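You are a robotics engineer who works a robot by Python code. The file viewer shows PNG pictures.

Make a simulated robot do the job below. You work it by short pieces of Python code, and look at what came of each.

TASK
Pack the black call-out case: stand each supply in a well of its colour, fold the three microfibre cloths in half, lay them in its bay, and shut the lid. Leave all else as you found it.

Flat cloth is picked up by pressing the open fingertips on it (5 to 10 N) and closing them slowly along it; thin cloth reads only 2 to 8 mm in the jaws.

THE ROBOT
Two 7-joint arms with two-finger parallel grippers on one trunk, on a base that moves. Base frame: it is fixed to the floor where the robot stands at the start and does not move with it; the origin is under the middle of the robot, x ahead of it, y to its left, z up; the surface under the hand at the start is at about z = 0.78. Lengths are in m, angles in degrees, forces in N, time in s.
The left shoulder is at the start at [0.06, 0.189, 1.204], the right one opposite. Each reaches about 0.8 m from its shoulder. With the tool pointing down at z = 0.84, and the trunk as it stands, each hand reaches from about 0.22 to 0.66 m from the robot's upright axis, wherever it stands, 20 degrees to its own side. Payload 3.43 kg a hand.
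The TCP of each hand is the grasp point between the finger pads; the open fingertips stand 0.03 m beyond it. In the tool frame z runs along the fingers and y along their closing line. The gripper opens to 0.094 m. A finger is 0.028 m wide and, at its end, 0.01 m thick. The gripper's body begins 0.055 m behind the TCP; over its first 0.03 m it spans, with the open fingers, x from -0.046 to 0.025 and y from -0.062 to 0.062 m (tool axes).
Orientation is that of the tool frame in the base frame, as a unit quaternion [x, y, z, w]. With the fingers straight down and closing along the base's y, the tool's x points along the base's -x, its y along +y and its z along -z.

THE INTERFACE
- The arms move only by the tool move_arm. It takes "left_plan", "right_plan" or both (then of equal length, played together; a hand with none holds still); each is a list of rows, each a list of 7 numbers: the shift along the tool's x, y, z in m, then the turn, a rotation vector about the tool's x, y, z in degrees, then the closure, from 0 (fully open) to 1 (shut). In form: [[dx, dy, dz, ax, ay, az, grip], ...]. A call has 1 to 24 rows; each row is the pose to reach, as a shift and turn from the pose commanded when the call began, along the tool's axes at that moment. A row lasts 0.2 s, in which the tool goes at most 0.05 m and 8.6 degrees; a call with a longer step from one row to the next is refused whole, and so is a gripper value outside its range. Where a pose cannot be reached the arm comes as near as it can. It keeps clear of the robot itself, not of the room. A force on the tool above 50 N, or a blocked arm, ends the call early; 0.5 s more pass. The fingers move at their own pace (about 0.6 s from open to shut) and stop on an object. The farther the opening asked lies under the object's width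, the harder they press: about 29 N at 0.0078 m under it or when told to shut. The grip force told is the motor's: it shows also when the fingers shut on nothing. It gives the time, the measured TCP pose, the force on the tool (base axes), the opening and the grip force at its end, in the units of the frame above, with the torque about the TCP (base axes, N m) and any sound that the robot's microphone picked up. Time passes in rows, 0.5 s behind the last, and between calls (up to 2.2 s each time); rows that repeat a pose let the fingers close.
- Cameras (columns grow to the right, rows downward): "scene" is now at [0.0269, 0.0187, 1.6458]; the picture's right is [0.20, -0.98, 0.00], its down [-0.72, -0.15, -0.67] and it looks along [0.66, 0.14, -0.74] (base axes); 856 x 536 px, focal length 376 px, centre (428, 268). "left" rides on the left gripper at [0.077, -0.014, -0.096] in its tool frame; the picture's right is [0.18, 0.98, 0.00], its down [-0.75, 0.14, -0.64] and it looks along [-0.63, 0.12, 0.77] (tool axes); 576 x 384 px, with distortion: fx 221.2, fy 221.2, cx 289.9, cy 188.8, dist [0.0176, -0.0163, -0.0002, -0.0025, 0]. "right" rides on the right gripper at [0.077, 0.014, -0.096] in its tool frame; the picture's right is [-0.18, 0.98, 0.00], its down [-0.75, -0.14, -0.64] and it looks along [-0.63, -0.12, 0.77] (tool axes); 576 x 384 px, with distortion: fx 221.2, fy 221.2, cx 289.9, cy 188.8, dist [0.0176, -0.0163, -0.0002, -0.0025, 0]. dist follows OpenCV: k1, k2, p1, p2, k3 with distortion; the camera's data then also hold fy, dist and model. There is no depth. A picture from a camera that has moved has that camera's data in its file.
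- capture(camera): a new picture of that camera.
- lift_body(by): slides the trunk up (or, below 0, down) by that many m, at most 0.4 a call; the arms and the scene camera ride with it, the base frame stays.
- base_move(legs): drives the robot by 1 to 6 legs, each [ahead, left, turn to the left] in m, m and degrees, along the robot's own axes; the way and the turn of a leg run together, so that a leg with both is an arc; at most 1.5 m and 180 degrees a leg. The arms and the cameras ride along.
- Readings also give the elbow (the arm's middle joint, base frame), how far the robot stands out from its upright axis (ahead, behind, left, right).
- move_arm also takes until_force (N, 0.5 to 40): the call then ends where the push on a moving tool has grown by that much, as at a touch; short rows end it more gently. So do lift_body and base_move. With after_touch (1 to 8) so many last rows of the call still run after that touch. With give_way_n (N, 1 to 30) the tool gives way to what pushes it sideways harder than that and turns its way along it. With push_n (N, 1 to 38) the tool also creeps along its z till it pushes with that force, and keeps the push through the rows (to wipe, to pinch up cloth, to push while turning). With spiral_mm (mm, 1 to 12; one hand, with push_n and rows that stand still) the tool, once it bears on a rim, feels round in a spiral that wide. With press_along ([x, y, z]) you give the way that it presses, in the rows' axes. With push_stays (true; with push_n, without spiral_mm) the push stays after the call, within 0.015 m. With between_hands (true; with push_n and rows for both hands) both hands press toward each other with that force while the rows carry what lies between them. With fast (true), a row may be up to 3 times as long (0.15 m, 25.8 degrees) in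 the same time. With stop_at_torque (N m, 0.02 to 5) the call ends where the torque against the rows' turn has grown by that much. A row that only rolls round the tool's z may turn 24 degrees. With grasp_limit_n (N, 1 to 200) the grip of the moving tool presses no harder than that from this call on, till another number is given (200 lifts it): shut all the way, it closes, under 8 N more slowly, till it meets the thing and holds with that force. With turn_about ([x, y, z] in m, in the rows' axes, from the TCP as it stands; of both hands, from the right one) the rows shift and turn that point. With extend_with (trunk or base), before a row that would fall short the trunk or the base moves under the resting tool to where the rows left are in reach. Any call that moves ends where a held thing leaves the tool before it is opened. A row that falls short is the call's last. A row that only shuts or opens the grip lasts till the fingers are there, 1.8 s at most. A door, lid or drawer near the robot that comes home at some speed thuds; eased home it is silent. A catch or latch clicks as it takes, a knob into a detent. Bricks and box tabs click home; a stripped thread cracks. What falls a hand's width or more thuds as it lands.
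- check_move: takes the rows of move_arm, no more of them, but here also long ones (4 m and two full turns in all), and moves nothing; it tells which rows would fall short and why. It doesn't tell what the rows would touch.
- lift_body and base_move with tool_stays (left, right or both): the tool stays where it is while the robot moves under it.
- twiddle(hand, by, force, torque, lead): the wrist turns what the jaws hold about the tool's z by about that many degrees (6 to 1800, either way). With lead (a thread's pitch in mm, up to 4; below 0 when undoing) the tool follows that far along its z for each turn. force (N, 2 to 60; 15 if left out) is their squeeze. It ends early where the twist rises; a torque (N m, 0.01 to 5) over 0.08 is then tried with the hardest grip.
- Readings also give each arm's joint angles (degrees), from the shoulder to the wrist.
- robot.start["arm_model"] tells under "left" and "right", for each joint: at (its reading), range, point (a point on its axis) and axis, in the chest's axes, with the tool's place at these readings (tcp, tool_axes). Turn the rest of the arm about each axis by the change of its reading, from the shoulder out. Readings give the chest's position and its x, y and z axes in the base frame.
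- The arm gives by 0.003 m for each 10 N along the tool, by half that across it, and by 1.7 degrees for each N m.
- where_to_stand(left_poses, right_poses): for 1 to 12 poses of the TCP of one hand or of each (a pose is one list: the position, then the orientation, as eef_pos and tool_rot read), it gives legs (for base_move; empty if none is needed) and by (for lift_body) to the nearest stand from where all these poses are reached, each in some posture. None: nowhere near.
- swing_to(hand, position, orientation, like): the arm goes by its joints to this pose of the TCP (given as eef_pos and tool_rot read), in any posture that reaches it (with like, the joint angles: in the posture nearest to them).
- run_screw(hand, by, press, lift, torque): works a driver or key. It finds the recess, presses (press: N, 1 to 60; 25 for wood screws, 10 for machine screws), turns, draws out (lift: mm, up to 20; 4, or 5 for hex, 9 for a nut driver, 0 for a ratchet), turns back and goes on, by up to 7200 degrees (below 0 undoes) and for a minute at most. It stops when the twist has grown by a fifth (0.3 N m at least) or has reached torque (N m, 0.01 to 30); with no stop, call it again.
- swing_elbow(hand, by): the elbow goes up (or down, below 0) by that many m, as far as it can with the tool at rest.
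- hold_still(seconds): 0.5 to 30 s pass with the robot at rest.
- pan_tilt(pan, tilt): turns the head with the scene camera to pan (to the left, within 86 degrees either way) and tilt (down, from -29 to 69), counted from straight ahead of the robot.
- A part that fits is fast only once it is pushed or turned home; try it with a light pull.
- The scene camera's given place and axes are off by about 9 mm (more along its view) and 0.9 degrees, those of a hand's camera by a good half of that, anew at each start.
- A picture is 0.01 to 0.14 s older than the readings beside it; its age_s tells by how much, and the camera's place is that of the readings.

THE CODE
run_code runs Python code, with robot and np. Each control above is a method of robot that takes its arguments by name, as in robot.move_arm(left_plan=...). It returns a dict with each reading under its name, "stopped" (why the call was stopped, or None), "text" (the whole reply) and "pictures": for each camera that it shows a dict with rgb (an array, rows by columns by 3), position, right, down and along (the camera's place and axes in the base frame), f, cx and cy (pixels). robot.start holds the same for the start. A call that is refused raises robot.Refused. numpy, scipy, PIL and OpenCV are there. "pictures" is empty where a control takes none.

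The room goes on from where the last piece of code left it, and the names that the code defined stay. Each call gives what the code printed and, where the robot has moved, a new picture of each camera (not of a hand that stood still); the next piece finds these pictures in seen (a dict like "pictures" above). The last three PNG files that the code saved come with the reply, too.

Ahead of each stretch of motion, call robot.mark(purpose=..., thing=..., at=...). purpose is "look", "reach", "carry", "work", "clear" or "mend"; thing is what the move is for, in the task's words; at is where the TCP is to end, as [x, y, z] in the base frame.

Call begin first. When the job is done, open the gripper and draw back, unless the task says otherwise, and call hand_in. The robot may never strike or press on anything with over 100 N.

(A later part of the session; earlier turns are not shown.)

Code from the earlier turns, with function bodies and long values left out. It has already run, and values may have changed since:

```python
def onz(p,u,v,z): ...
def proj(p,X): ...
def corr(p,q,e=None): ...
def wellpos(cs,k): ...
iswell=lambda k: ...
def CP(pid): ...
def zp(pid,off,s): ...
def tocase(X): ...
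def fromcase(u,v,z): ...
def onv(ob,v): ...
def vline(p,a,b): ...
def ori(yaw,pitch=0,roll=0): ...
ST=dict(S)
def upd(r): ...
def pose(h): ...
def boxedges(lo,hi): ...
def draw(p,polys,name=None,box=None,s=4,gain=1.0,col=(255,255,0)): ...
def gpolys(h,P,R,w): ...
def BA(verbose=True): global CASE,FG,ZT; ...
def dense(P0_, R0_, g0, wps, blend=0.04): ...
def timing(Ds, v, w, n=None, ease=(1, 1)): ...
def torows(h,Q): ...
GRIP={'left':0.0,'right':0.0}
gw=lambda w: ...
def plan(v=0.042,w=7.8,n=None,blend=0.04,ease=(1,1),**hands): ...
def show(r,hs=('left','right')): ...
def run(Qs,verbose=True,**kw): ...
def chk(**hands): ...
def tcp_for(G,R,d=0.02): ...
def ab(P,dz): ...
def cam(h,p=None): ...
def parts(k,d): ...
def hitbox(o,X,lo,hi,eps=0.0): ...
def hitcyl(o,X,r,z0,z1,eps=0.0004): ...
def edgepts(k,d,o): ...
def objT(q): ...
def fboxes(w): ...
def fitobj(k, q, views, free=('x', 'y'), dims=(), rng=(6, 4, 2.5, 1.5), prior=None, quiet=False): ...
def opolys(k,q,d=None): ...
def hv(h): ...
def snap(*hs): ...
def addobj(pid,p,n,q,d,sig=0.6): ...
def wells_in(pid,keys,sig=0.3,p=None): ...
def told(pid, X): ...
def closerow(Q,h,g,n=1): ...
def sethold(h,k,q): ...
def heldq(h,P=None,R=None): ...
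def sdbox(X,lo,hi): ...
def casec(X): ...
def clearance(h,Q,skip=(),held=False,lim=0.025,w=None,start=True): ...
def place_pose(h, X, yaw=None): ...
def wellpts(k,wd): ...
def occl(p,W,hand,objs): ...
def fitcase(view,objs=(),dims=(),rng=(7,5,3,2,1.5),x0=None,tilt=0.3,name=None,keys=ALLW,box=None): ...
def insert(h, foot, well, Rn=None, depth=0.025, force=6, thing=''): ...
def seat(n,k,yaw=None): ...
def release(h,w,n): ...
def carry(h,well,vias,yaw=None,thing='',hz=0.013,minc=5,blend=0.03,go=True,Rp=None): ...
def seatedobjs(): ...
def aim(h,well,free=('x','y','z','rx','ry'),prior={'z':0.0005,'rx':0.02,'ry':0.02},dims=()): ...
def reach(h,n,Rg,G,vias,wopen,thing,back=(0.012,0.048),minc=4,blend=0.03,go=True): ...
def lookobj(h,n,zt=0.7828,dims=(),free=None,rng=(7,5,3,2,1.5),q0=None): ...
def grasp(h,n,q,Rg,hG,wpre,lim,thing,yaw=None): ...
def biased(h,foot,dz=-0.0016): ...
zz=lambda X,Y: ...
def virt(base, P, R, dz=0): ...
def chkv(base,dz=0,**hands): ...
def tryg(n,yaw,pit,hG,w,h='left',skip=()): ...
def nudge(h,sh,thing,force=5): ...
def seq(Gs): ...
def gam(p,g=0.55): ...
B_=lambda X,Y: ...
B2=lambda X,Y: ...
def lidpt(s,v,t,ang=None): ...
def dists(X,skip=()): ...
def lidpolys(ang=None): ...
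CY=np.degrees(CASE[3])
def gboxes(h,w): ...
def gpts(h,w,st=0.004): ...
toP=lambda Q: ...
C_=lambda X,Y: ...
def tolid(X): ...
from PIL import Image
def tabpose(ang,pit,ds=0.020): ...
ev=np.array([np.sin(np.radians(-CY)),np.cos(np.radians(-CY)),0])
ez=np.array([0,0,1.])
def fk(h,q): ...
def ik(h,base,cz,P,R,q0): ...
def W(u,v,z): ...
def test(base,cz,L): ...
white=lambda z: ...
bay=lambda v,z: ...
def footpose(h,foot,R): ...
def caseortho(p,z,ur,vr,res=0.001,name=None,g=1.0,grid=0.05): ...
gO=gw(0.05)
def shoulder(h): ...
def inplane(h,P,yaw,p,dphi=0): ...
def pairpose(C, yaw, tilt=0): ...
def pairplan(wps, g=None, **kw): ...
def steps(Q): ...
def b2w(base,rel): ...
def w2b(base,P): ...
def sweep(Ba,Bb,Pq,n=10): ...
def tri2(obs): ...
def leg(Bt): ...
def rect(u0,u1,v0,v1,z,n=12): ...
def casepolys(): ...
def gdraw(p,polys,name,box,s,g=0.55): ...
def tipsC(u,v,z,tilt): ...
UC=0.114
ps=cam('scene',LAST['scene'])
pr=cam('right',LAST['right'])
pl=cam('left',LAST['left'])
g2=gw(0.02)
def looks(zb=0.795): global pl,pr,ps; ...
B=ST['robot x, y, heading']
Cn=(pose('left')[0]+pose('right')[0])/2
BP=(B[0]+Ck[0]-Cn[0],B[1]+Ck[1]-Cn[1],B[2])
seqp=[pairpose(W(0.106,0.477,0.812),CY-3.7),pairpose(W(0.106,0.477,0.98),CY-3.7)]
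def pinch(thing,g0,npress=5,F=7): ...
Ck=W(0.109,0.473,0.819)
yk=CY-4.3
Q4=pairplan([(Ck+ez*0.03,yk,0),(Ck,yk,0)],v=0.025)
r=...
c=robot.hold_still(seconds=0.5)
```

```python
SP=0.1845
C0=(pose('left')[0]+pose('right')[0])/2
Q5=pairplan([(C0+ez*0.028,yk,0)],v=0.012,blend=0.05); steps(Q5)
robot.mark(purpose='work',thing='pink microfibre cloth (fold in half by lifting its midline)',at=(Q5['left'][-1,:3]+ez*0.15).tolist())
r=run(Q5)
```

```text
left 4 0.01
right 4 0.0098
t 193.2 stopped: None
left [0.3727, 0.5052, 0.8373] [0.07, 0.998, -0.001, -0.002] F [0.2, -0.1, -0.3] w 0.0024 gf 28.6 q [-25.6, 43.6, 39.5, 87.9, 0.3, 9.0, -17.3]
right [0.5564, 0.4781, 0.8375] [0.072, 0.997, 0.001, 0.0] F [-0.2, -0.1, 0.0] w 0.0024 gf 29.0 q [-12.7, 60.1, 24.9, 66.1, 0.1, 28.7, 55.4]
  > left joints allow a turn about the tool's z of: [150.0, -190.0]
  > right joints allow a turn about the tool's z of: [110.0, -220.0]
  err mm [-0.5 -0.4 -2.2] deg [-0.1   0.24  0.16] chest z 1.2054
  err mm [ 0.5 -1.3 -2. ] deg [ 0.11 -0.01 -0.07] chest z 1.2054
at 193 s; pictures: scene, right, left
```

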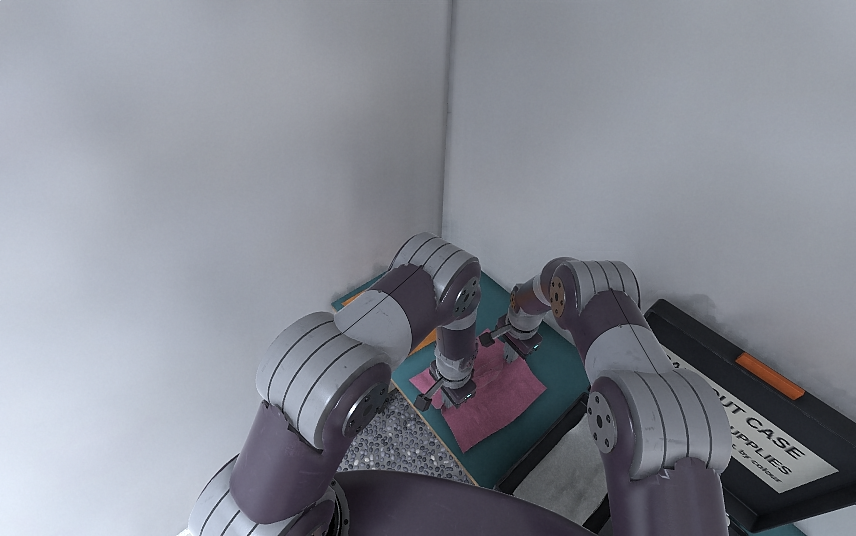

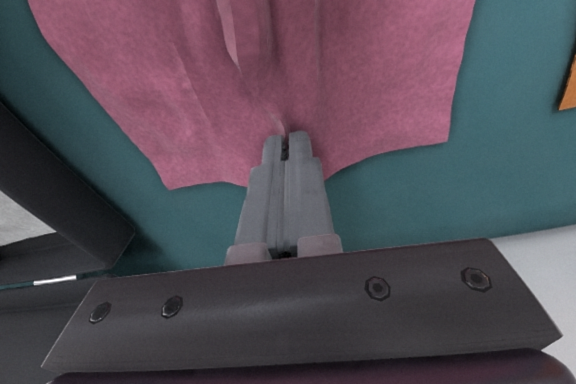

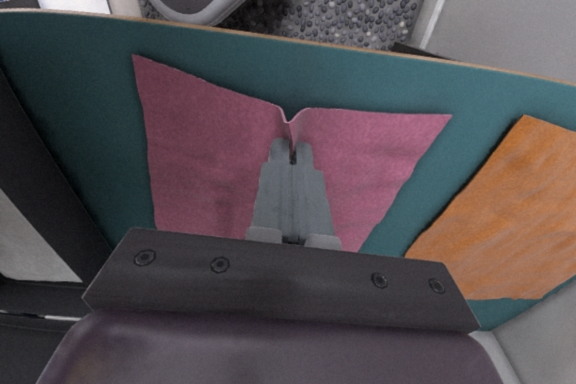

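```python
Ch=W(UC,0.470,0.99)
Q6=pairplan([(Ch,CY,0)],v=0.03,blend=0.05); steps(Q6)
c=chk(left=toP(Q6['left']),right=toP(Q6['right'])); print(c)
B=ST['robot x, y, heading']
d=-ev*(0.470-0.287); BL=(B[0]+d[0],B[1]+d[1],B[2]); print(BL)
layw=[tipsC(UC,0.285,0.94,0),tipsC(UC,0.274,0.903,-1),tipsC(UC,0.218,0.852,-7),tipsC(UC,0.166,0.807,-12)]
seqp=[pairpose(W(UC,0.287,0.99),CY)]+[pairpose(*w_) for w_ in layw]+[pairpose(*tipsC(UC,0.165,0.89,0))]
c2=chkv(BL,0,left=[s[0] for s in seqp],right=[s[1] for s in seqp]); print(c2)
for s in seqp[3:]: test(BL,1.205,[('', 'left',)+s[0],('', 'right',)+s[1]])
if 'every row' in c and 'every row' in c2:
    r=run(Q6)
    robot.mark(purpose='carry',thing='pink microfibre cloth',at=pairpose(W(UC,0.287,0.99),CY)[0][0].tolist())
    r=robot.base_move(legs=[leg(BL)]); upd(r); show(r); print(ST['robot x, y, heading'])
    print(tocase(pose('left')[0]),tocase(pose('right')[0]))
```

```text
left 7 0.0284
right 7 0.0283
every row is in reach
(np.float64(0.0737959953656736), np.float64(0.07662086463937995), 34.3)
every row is in reach
    left [-43.  44.  24. 104. -38.  11.  42.] err 0.0 0.0 margin 43
    right [-4. 53. 12. 98. 24. 13. 19.] err 0.0 0.0 margin 38
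    left [-55.  59.  14. 102. -52.  15.  68.] err 0.0 0.0 margin 40
    right [  5.  42.  46.  81.  66.  11. -31.] err 0.0 0.0 margin 44
    left [-47.  37.  23. 106.   0.  13.   9.] err 0.0 0.0 margin 41
    right [ -1.  46.  11. 106.  -0.  17.  39.] err 0.0 0.0 margin 37
t 195.8 stopped: None
left [0.3769, 0.4961, 0.9894] [0.035, 0.999, 0.0, 0.0] F [-0.1, -0.2, -0.4] w 0.0024 gf 29.3 q [-27.3, 20.0, 32.4, 101.9, -0.2, 25.5, -11.1]
right [0.5617, 0.4839, 0.9889] [0.034, 0.999, -0.002, -0.001] F [-0.3, -0.2, 0.1] w 0.0024 gf 29.2 q [-12.7, 40.8, 21.0, 75.5, -0.1, 42.8, 51.3]
  > left joints allow a turn about the tool's z of: [160.0, -180.0]
  > right joints allow a turn about the tool's z of: [120.0, -220.0]
  err mm [-0.4  0.5 -0.6] deg [ 0.    0.   -0.13] chest z 1.2054
  err mm [ 0.3  0.8 -1.1] deg [-0.23  0.12 -0.01] chest z 1.2054
t 197.8 stopped: None
left [0.3652, 0.3137, 0.9899] [0.036, 0.999, 0.002, 0.0] F [0.4, -0.1, -0.1] w 0.0024 gf 29.0 q [-27.3, 19.9, 32.5, 101.9, -0.3, 25.5, -11.0]
right [0.5503, 0.3008, 0.9901] [0.035, 0.999, -0.001, -0.001] F [-0.4, 0.0, 0.0] w 0.0024 gf 29.2 q [-12.6, 40.5, 21.1, 75.8, -0.1, 42.7, 51.2]
[0.078, 0.0801, 34.5]
[0.022  0.2877 0.9899] [0.2076 0.2874 0.9901]
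at 198 s; pictures: scene, right, left
```

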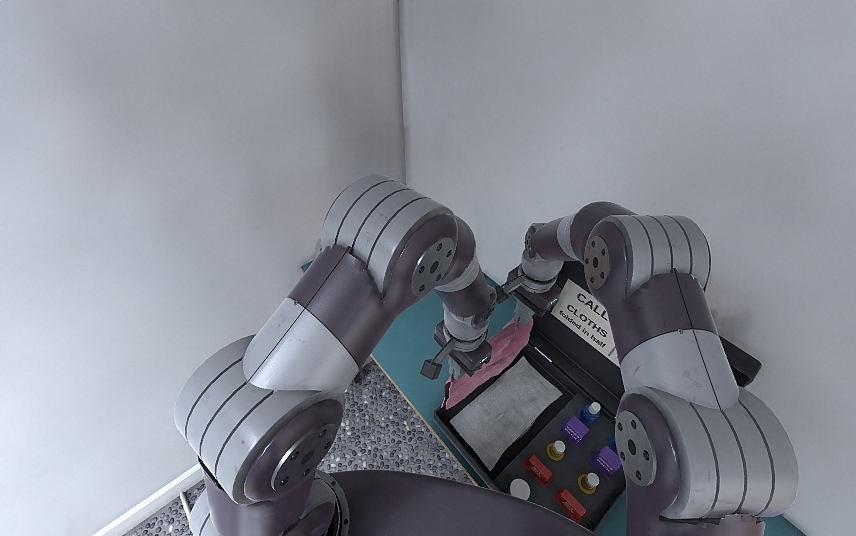

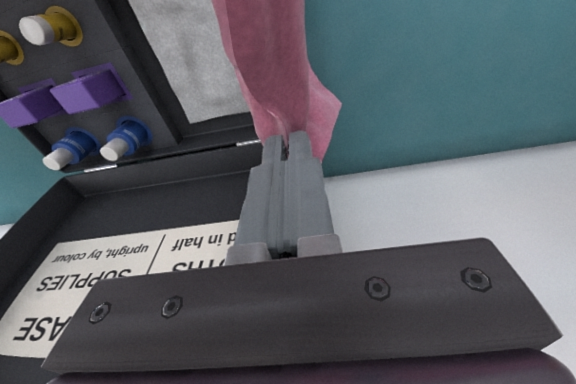

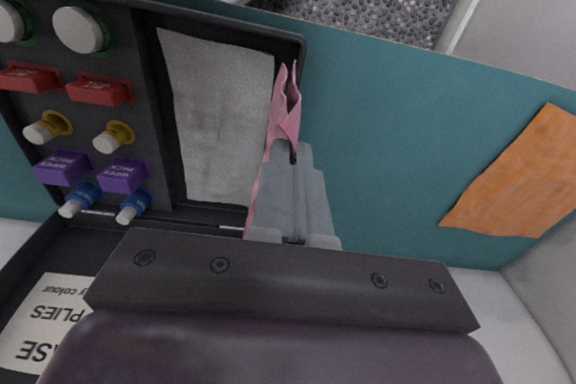

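```python
looks()
gdraw(ps,[],'c.png',(420,290,580,430),7,0.7)
gdraw(pr,casepolys(),'a.png',(150,0,400,200),5,0.7)
gdraw(pl,casepolys(),'b.png',(200,20,380,260),4,0.7)
Pr,Rr=pose('right')
for z in [0.845,0.86,0.88,0.9]:
    X=onz(pr,341,104,z); print(z,np.round(tocase(np.r_[np.array(X)[:2],z]),3), proj(ps,np.array([np.r_[np.array(X)[:2],z]])))
```

```text
0.845 [0.227 0.338 0.845] [[502.5736 329.7861]]
0.86 [0.221 0.335 0.86 ] [[502.6172 328.3591]]
0.88 [0.214 0.332 0.88 ] [[502.6775 326.383 ]]
0.9 [0.206 0.329 0.9  ] [[502.7405 324.3179]]
at 200 s; pictures: c.png, a.png, b.png
```

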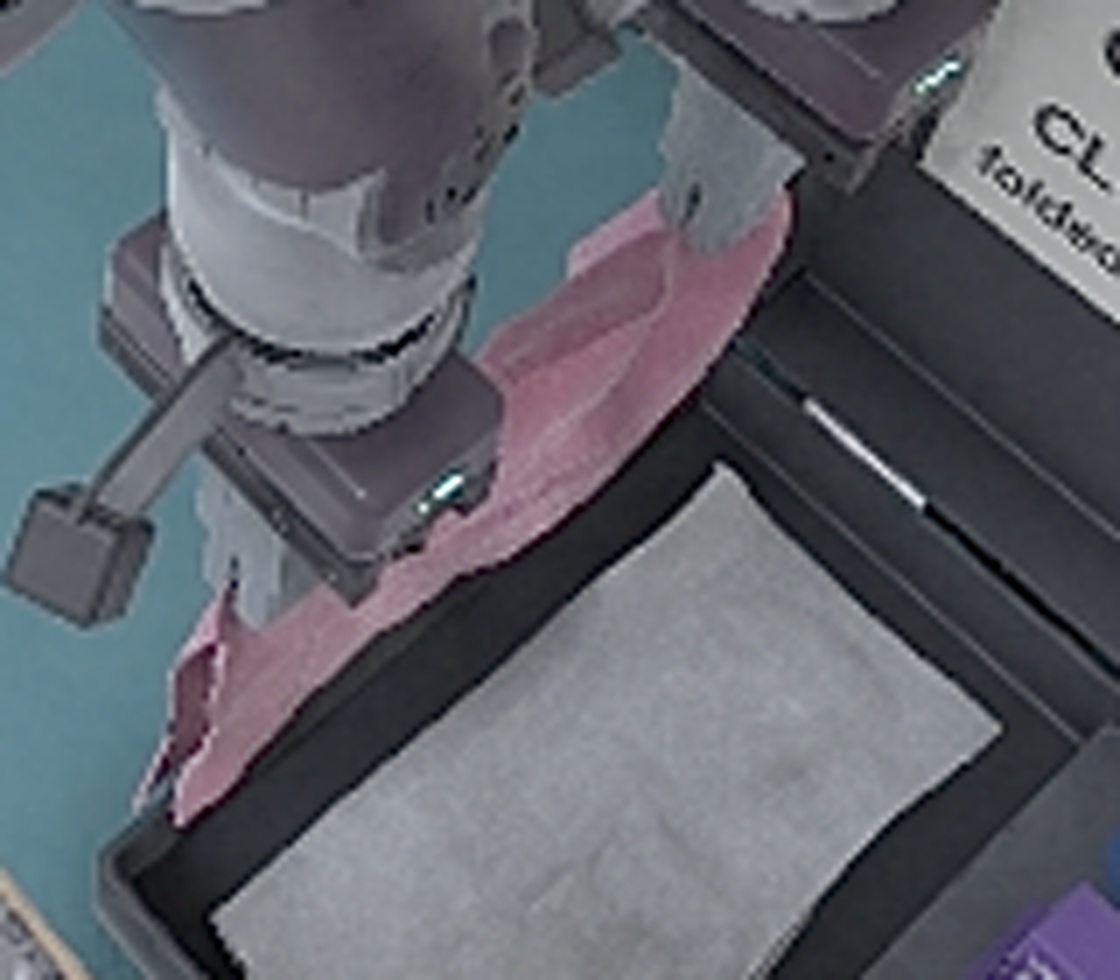

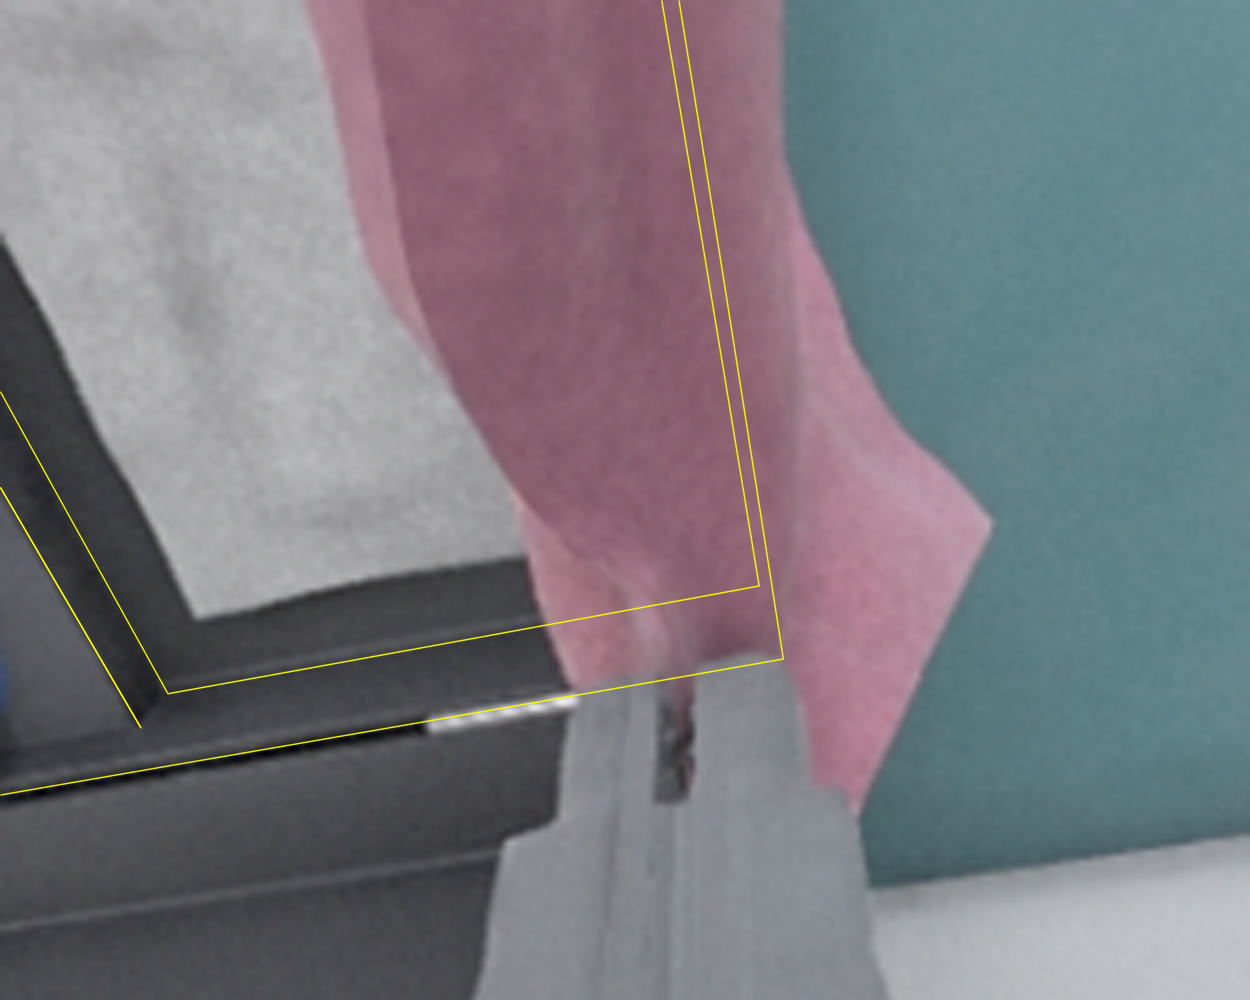

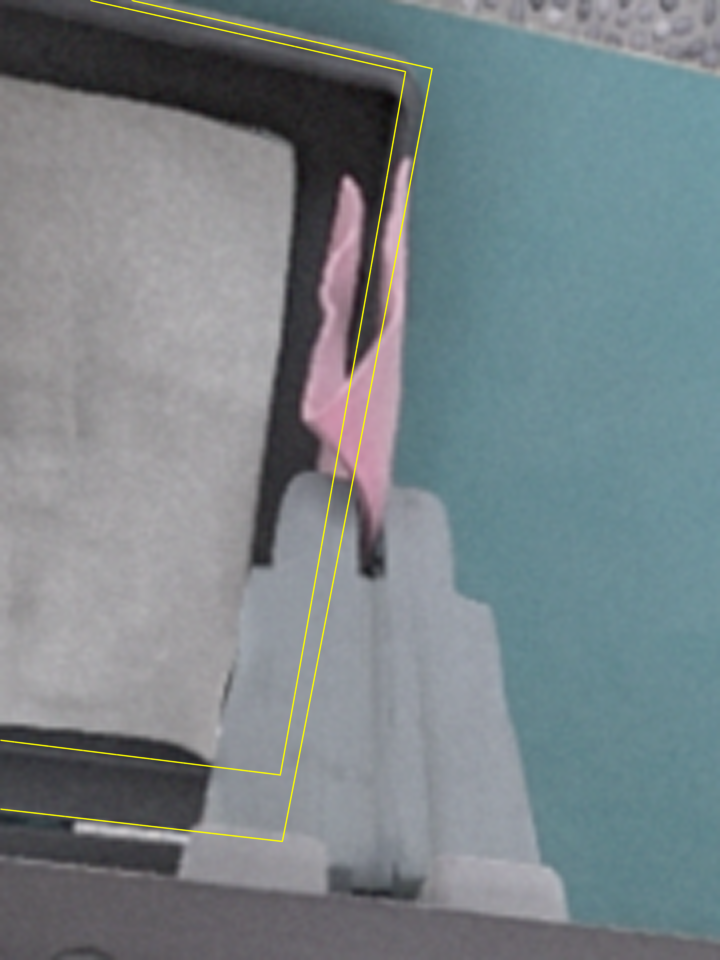

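```python
Q7=pairplan(layw,v=0.016,blend=0.02); steps(Q7)
c=chk(left=toP(Q7['left']),right=toP(Q7['right'])); print(c)
cr=clearance('right',Q7['right']); cl=clearance('left',Q7['left'])
if 'every row' in c and min([v_[0] for v_ in list(cr.values())+list(cl.values())])>=8:
    robot.mark(purpose='carry',thing='pink microfibre cloth (lay it folded in the bay)',at=Q7['left'][-1,:3].tolist())
    r=run(Q7)
    looks()
    gdraw(pl,[],'a.png',(0,0,576,280),2,0.7)
    gdraw(pr,[],'b.png',(0,0,576,280),2,0.7)
    gdraw(ps,[],'c.png',(400,290,660,530),4,0.7)
```

```text
left 15 0.0155
right 15 0.0155
every row is in reach
clear mm (row): {'table': (23, 15.0), 'bL*': (25, 15.0)}
clear mm (row): {'table': (23, 15.0)}
t 204.4 stopped: None
left [0.3572, 0.1864, 0.8367] [0.032, 0.994, 0.102, 0.003] F [0.0, -0.1, -0.1] w 0.0024 gf 28.7 q [-54.9, 39.4, 51.1, 75.4, -33.6, 20.6, 48.8]
right [0.5401, 0.1744, 0.8364] [0.032, 0.994, 0.105, 0.003] F [0.0, 0.0, 0.3] w 0.0024 gf 29.2 q [4.9, 33.5, 62.0, 68.4, 47.3, 13.7, -12.5]
  > left joints allow a turn about the tool's z of: [240.0, -130.0]
  > right joints allow a turn about the tool's z of: [250.0, -180.0]
  err mm [0.9 0.3 0.4] deg [-0.28  0.05  0.2 ] chest z 1.2055
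  err mm [-0.2  0.8  0.1] deg [0.06 0.04 0.2 ] chest z 1.2055
at 204 s; pictures: scene, right, left, a.png, b.png, c.png
```

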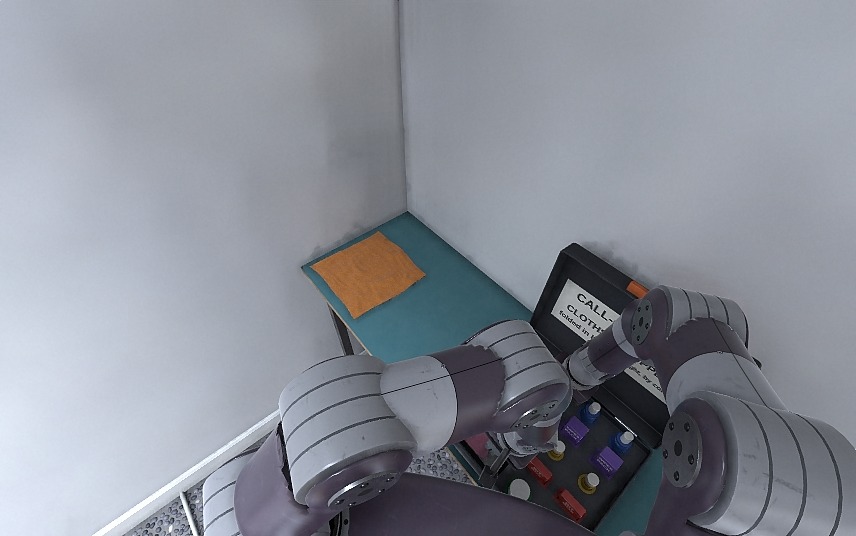

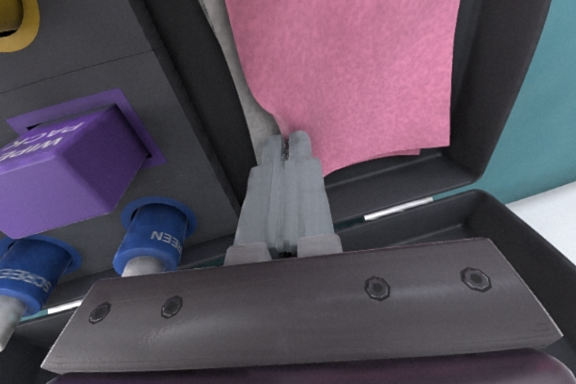

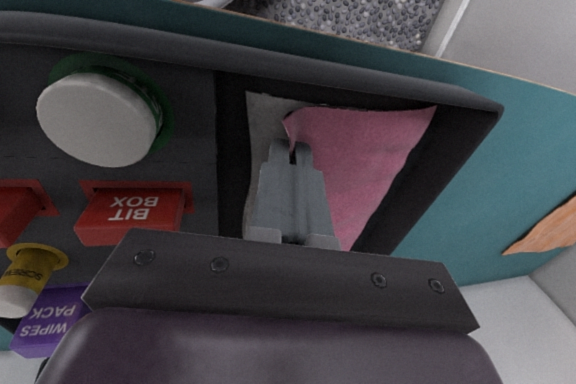

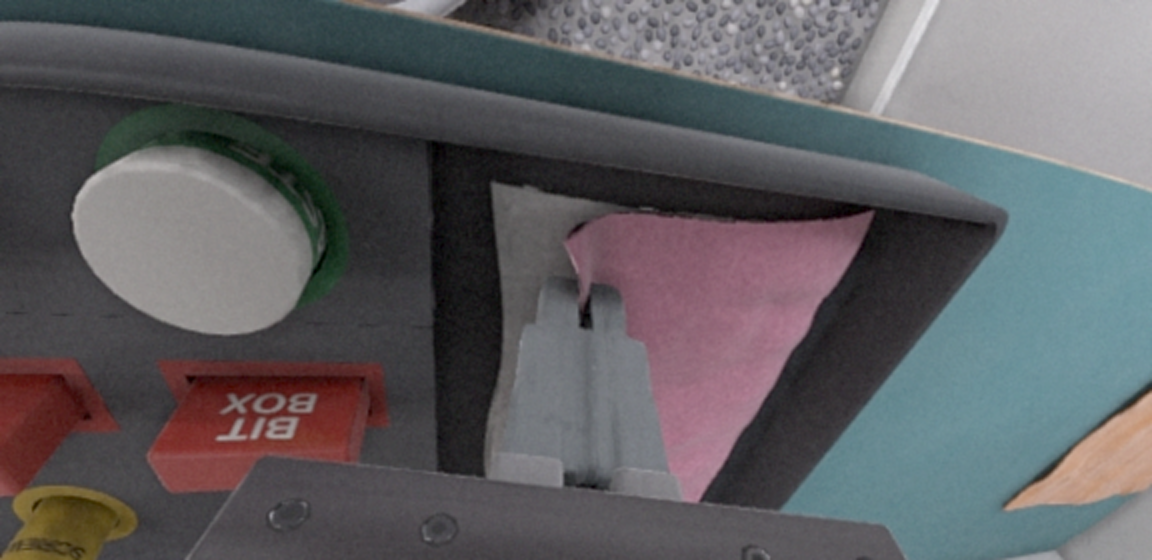

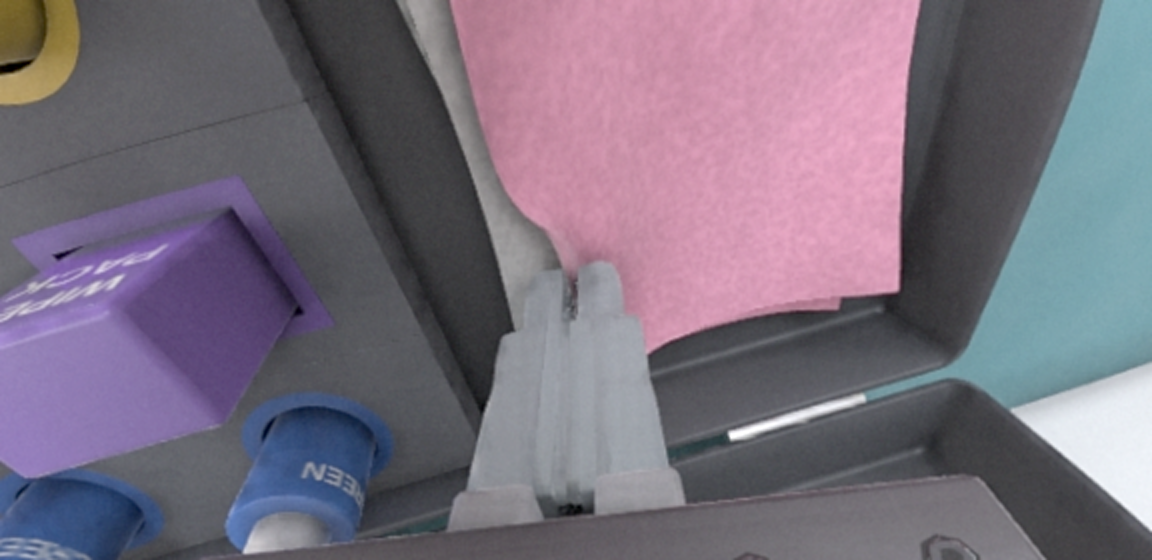

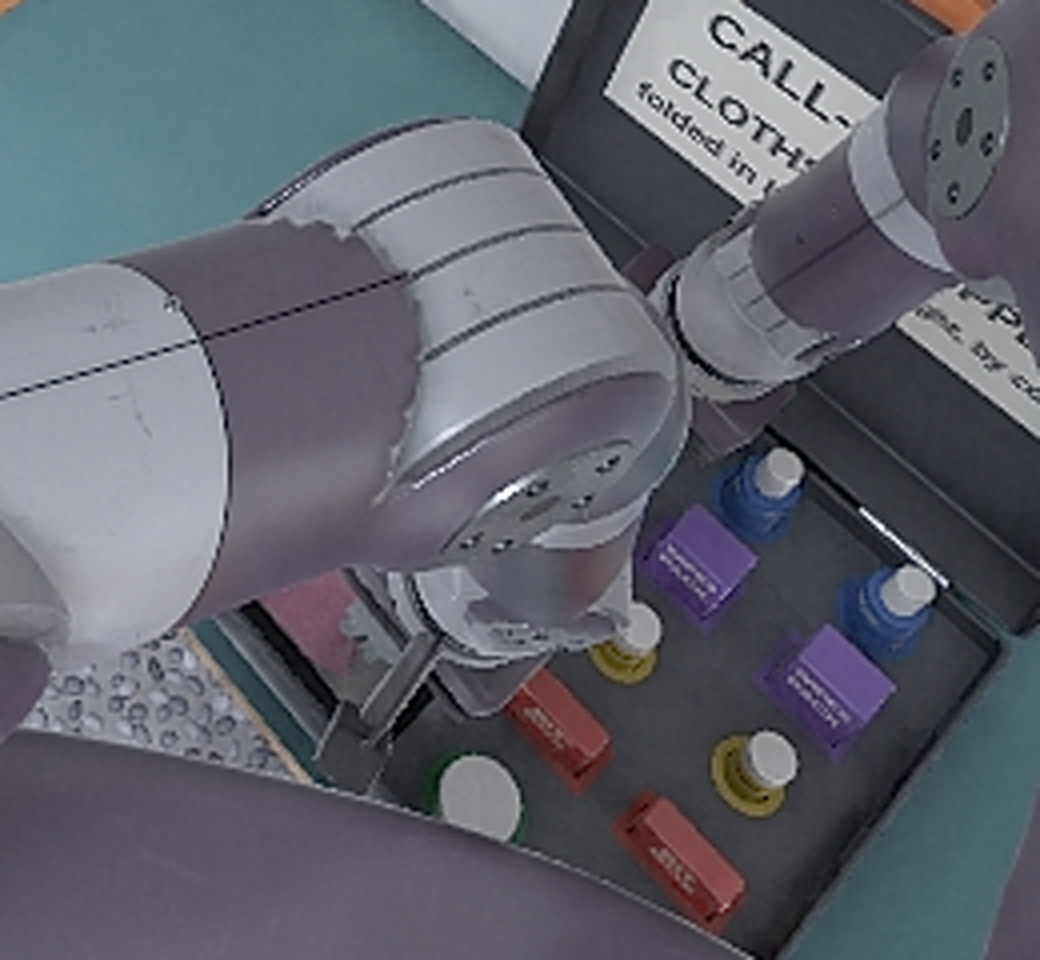

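```python
def cz(p,u,v,z): 
    X=np.array(onz(p,u,v,z)); return np.round(tocase(np.r_[X[:2],z]),3)
print('far top',cz(pr,899/2,291/2,0.796),'far low',cz(pr,838/2,309/2,0.794),'near',cz(pl,873/2,211/2,0.796))
a=caseortho(pl,0.795,(-0.05,0.12),(0.10,0.32),0.0003,'a.png',g=0.7,grid=0.02)
b=caseortho(pr,0.795,(0.12,0.29),(0.10,0.32),0.0003,'b.png',g=0.7,grid=0.02)
Image.fromarray(np.vstack([np.array(Image.open('b.png')),np.array(Image.open('a.png'))])).save('a.png')
caseortho(ps,0.784,(-0.08,0.42),(0.58,0.98),0.0005,'b.png')
```

```text
far top [0.243 0.29  0.796] far low [0.245 0.267 0.794] near [-0.02   0.269  0.796]
at 204 s; pictures: a.png, b.png
```

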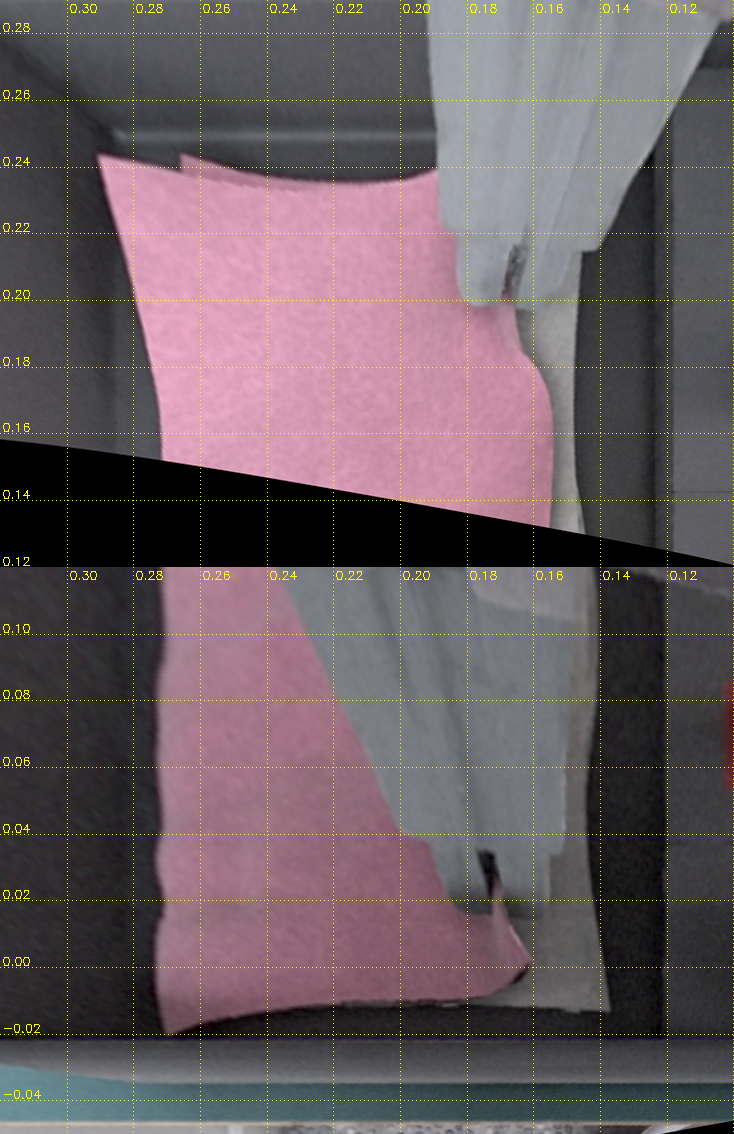

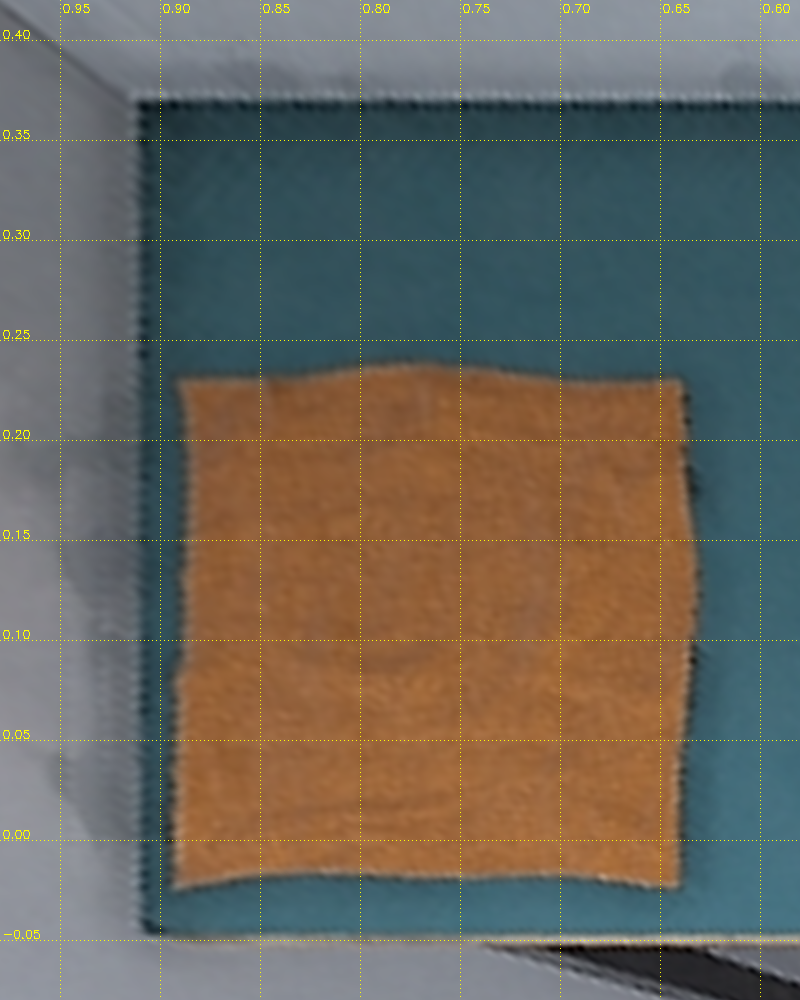

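```python
gdraw(ps,[],'a.png',(60,380,320,536),5,0.8)
for (u_,v_) in [(183,492),(195,535),(100,530),(275,412),(350,345)]:
    print((u_,v_),np.round(onz(ps,u_,v_,0.0),3),np.round(onz(ps,u_,v_,0.2),3))
print(ST['robot x, y, heading'],ST['stands out'],robot.start['stands out'])
p0=robot.start['pictures']['scene']
Image.fromarray(p0['rgb']).save('b.png')
```

```text
(183, 492) [-0.365  0.983  0.   ] [-0.31   0.877  0.2  ]
(195, 535) [-0.385  0.816  0.   ] [-0.327  0.73   0.2  ]
(100, 530) [-0.625  1.066  0.   ] [-0.539  0.95   0.2  ]
(275, 412) [0.04  1.018 0.   ] [0.046 0.908 0.2  ]
(350, 345) [0.472 1.063 0.   ] [0.425 0.948 0.2  ]
[0.078, 0.0801, 34.5] [0.48, 0.25, 0.28, 0.28] [0.4, 0.23, 0.31, 0.28]
at 204 s; pictures: a.png, b.png
```

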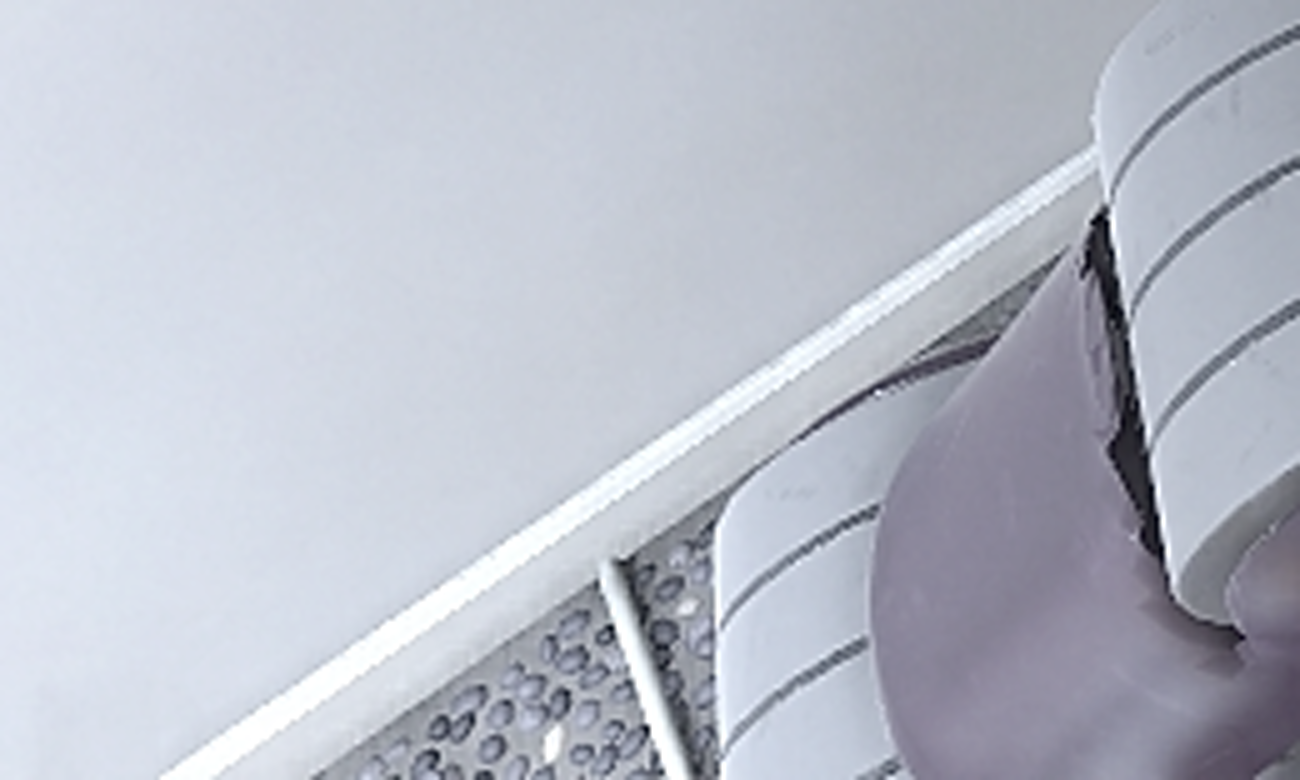

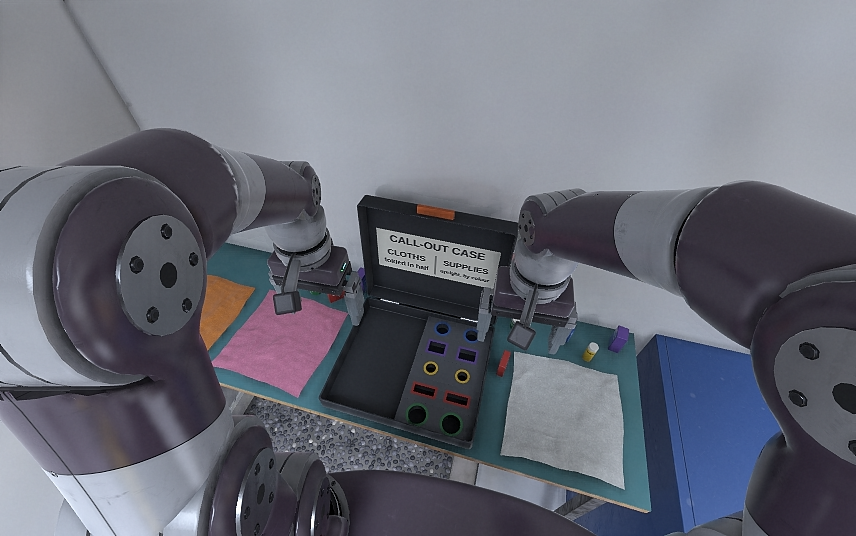

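```python
B=ST['robot x, y, heading']; BO=(0.12,0.535,B[2])
Co=W(0.107,0.763,0.905)
Cq=Co-[BO[0]-B[0],BO[1]-B[1],0]
seqp=[pairpose(Co,CY),pairpose(Co-ez*0.093,CY),pairpose(Co+ez*0.06,CY)]
c2=chkv(BO,0,left=[s[0] for s in seqp],right=[s[1] for s in seqp]); print(c2)
SP=0.1865
GRIP['left']=GRIP['right']=g2
Q8=pairplan([tipsC(UC,0.157,0.838,-10)+(g2,),tipsC(UC-0.003,0.175,0.872,-4)+(gw(0.035),),(Cq,CY,0,gO)],v=0.032,blend=0.02)
for h in Q8:
    P_,R_=pose(h); Q8[h]=np.vstack([np.r_[P_,R_.as_quat(),g2],Q8[h]])
steps(Q8); print(np.round(Q8['left'][:,7],2))
c=chk(left=toP(Q8['left']),right=toP(Q8['right'])); print(c)
cr=clearance('right',Q8['right']); cl=clearance('left',Q8['left'])
GRIP['left']=GRIP['right']=1.0
if 'every row' in c and 'every row' in c2 and min([v_[0] for v_ in list(cr.values())+list(cl.values())])>=8:
    robot.mark(purpose='clear',thing='pink microfibre cloth',at=Q8['left'][-1,:3].tolist())
    r=run(Q8)
    looks()
    gdraw(ps,[],'c.png',(400,290,660,530),4,0.7)
    gdraw(pr,[],'b.png',(0,0,400,240),3,0.7)
    caseortho(ps,0.796,(-0.06,0.29),(0.08,0.33),0.0004,'a.png',g=0.8)
```

```text
every row is in reach
left 9 0.0318
right 9 0.0318
[0.79 0.79 0.75 0.63 0.59 0.55 0.51 0.48 0.47]
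every row is in reach
clear mm (row): {'foam': (21, 1.75), 'table': (21, 0.0)}
clear mm (row): {'foam': (20, 1.75), 'table': (22, 0.0)}
t 207.6 stopped: None
left [0.3466, 0.3337, 0.9048] [0.034, 0.999, 0.002, 0.0] F [-0.2, -0.1, -0.1] w 0.0504 gf 0.0 q [-23.9, 29.8, 39.6, 97.7, -1.4, 12.7, -13.2]
right [0.5341, 0.3209, 0.9049] [0.036, 0.999, -0.002, 0.0] F [0.4, -0.5, 0.0] w 0.0487 gf 0.0 q [-15.6, 53.5, 19.0, 73.1, -0.3, 34.4, 54.5]
  > left joints allow a turn about the tool's z of: [150.0, -180.0]
  > right joints allow a turn about the tool's z of: [110.0, -220.0]
  err mm [-0.6  0.1 -0.2] deg [ 0.23 -0.01 -0.01] chest z 1.2056
  err mm [ 0.9 -0.  -0.1] deg [-0.23  0.01 -0.24] chest z 1.2056
at 208 s; pictures: scene, right, left, c.png, b.png, a.png
```

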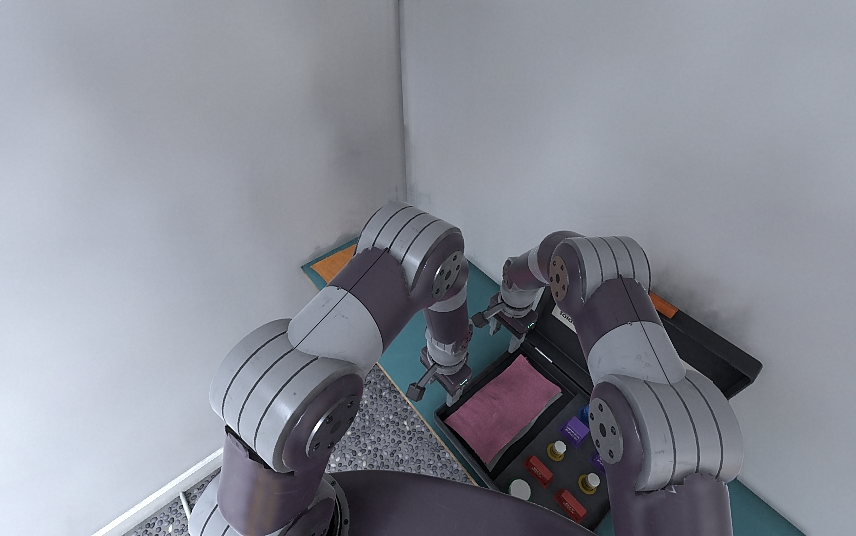

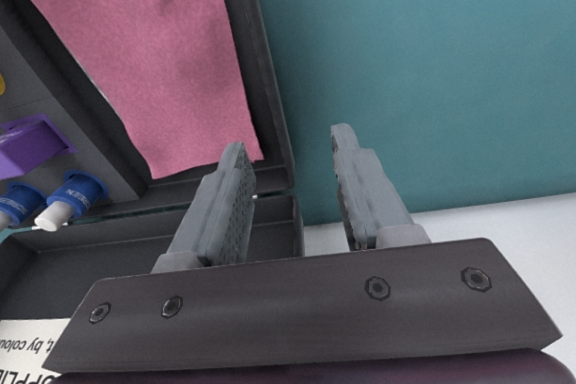

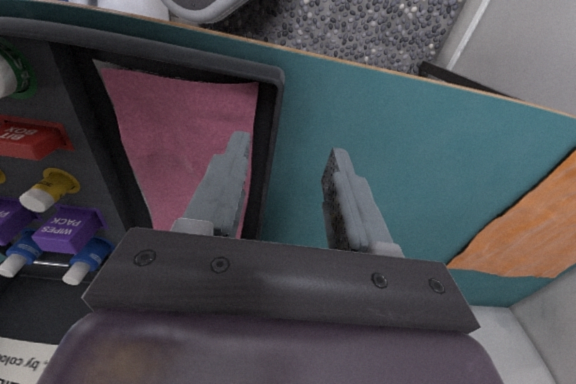

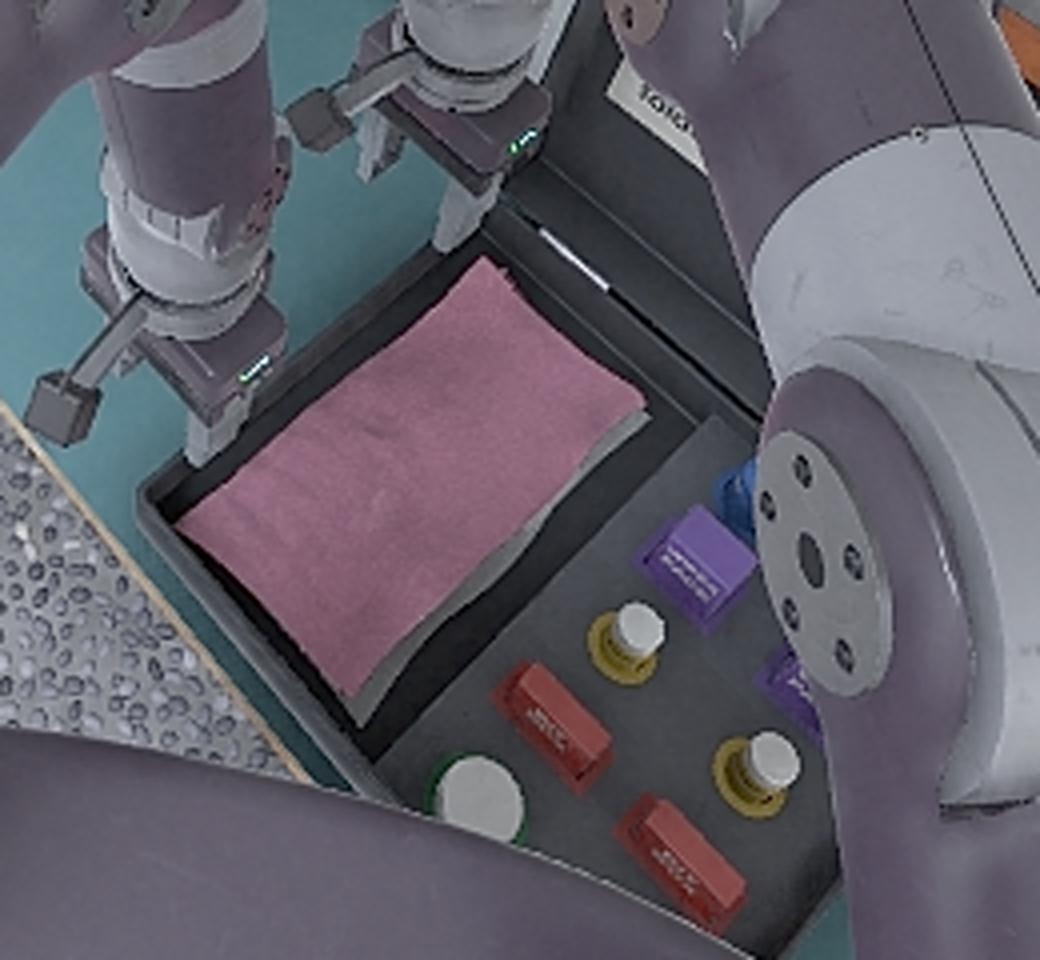

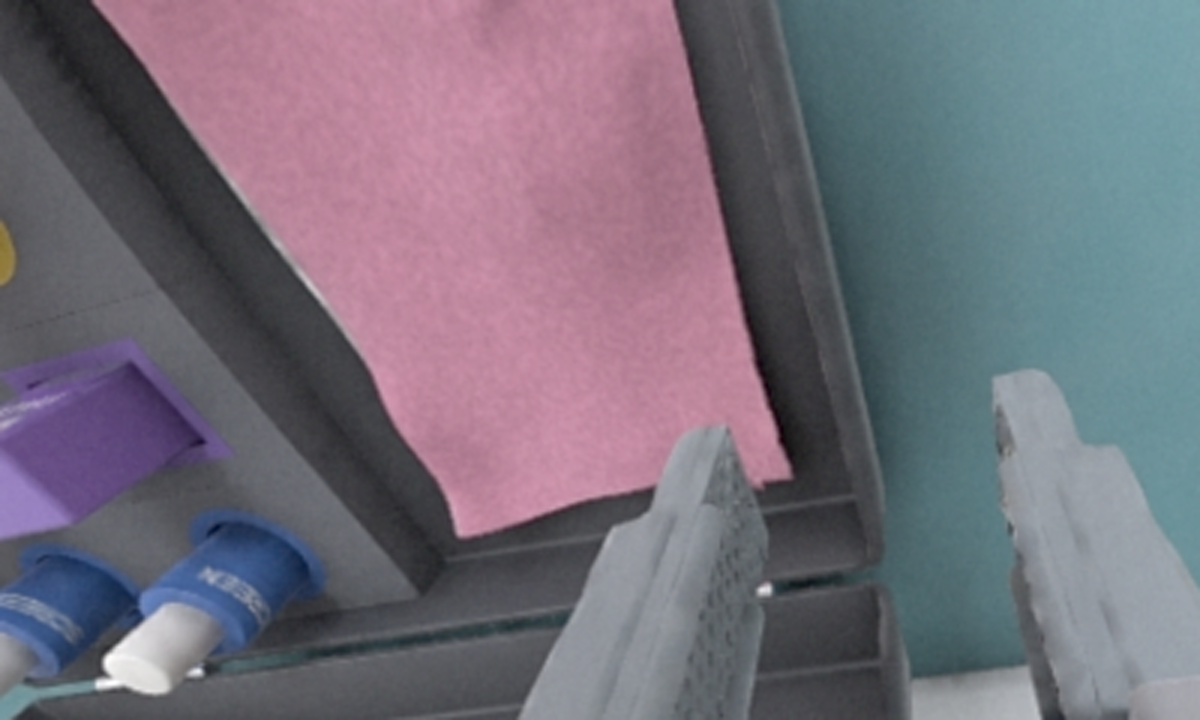

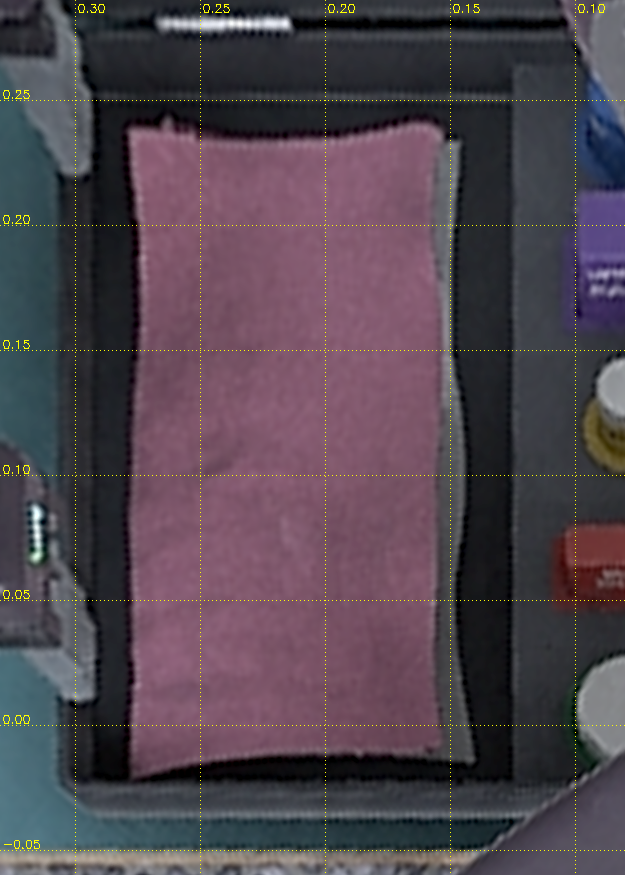

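```python
robot.mark(purpose='reach',thing='orange microfibre cloth',at=pairpose(W(0.107,0.763,0.812),CY)[0][0].tolist())
r=robot.base_move(legs=[leg(BO)]); upd(r); show(r); print(ST['robot x, y, heading'])
print(tocase(pose('left')[0]),tocase(pose('right')[0]))
looks()
a=caseortho(pl,0.784,(-0.08,0.30),(0.59,0.95),0.0005,'b.png',g=0.8)
b=caseortho(pr,0.784,(-0.08,0.30),(0.59,0.95),0.0005,'c.png',g=0.8)
Image.fromarray(np.hstack([np.array(Image.open('b.png')),np.array(Image.open('c.png'))])).save('b.png')
import os; os.remove('c.png')
```

```text
t 210.5 stopped: None
left [0.3822, 0.7921, 0.9052] [0.034, 0.999, 0.002, 0.0] F [-0.2, 0.0, -0.1] w 0.0504 gf 0.0 q [-23.9, 29.8, 39.6, 97.7, -1.4, 12.7, -13.2]
right [0.5695, 0.7797, 0.9052] [0.037, 0.999, -0.001, 0.0] F [0.1, 0.0, 0.2] w 0.0487 gf 0.0 q [-15.7, 53.6, 18.9, 73.0, -0.3, 34.4, 54.6]
[0.1122, 0.542, 34.7]
[0.0065 0.7662 0.9052] [0.1943 0.7665 0.9052]
at 211 s; pictures: scene, right, left, b.png
```

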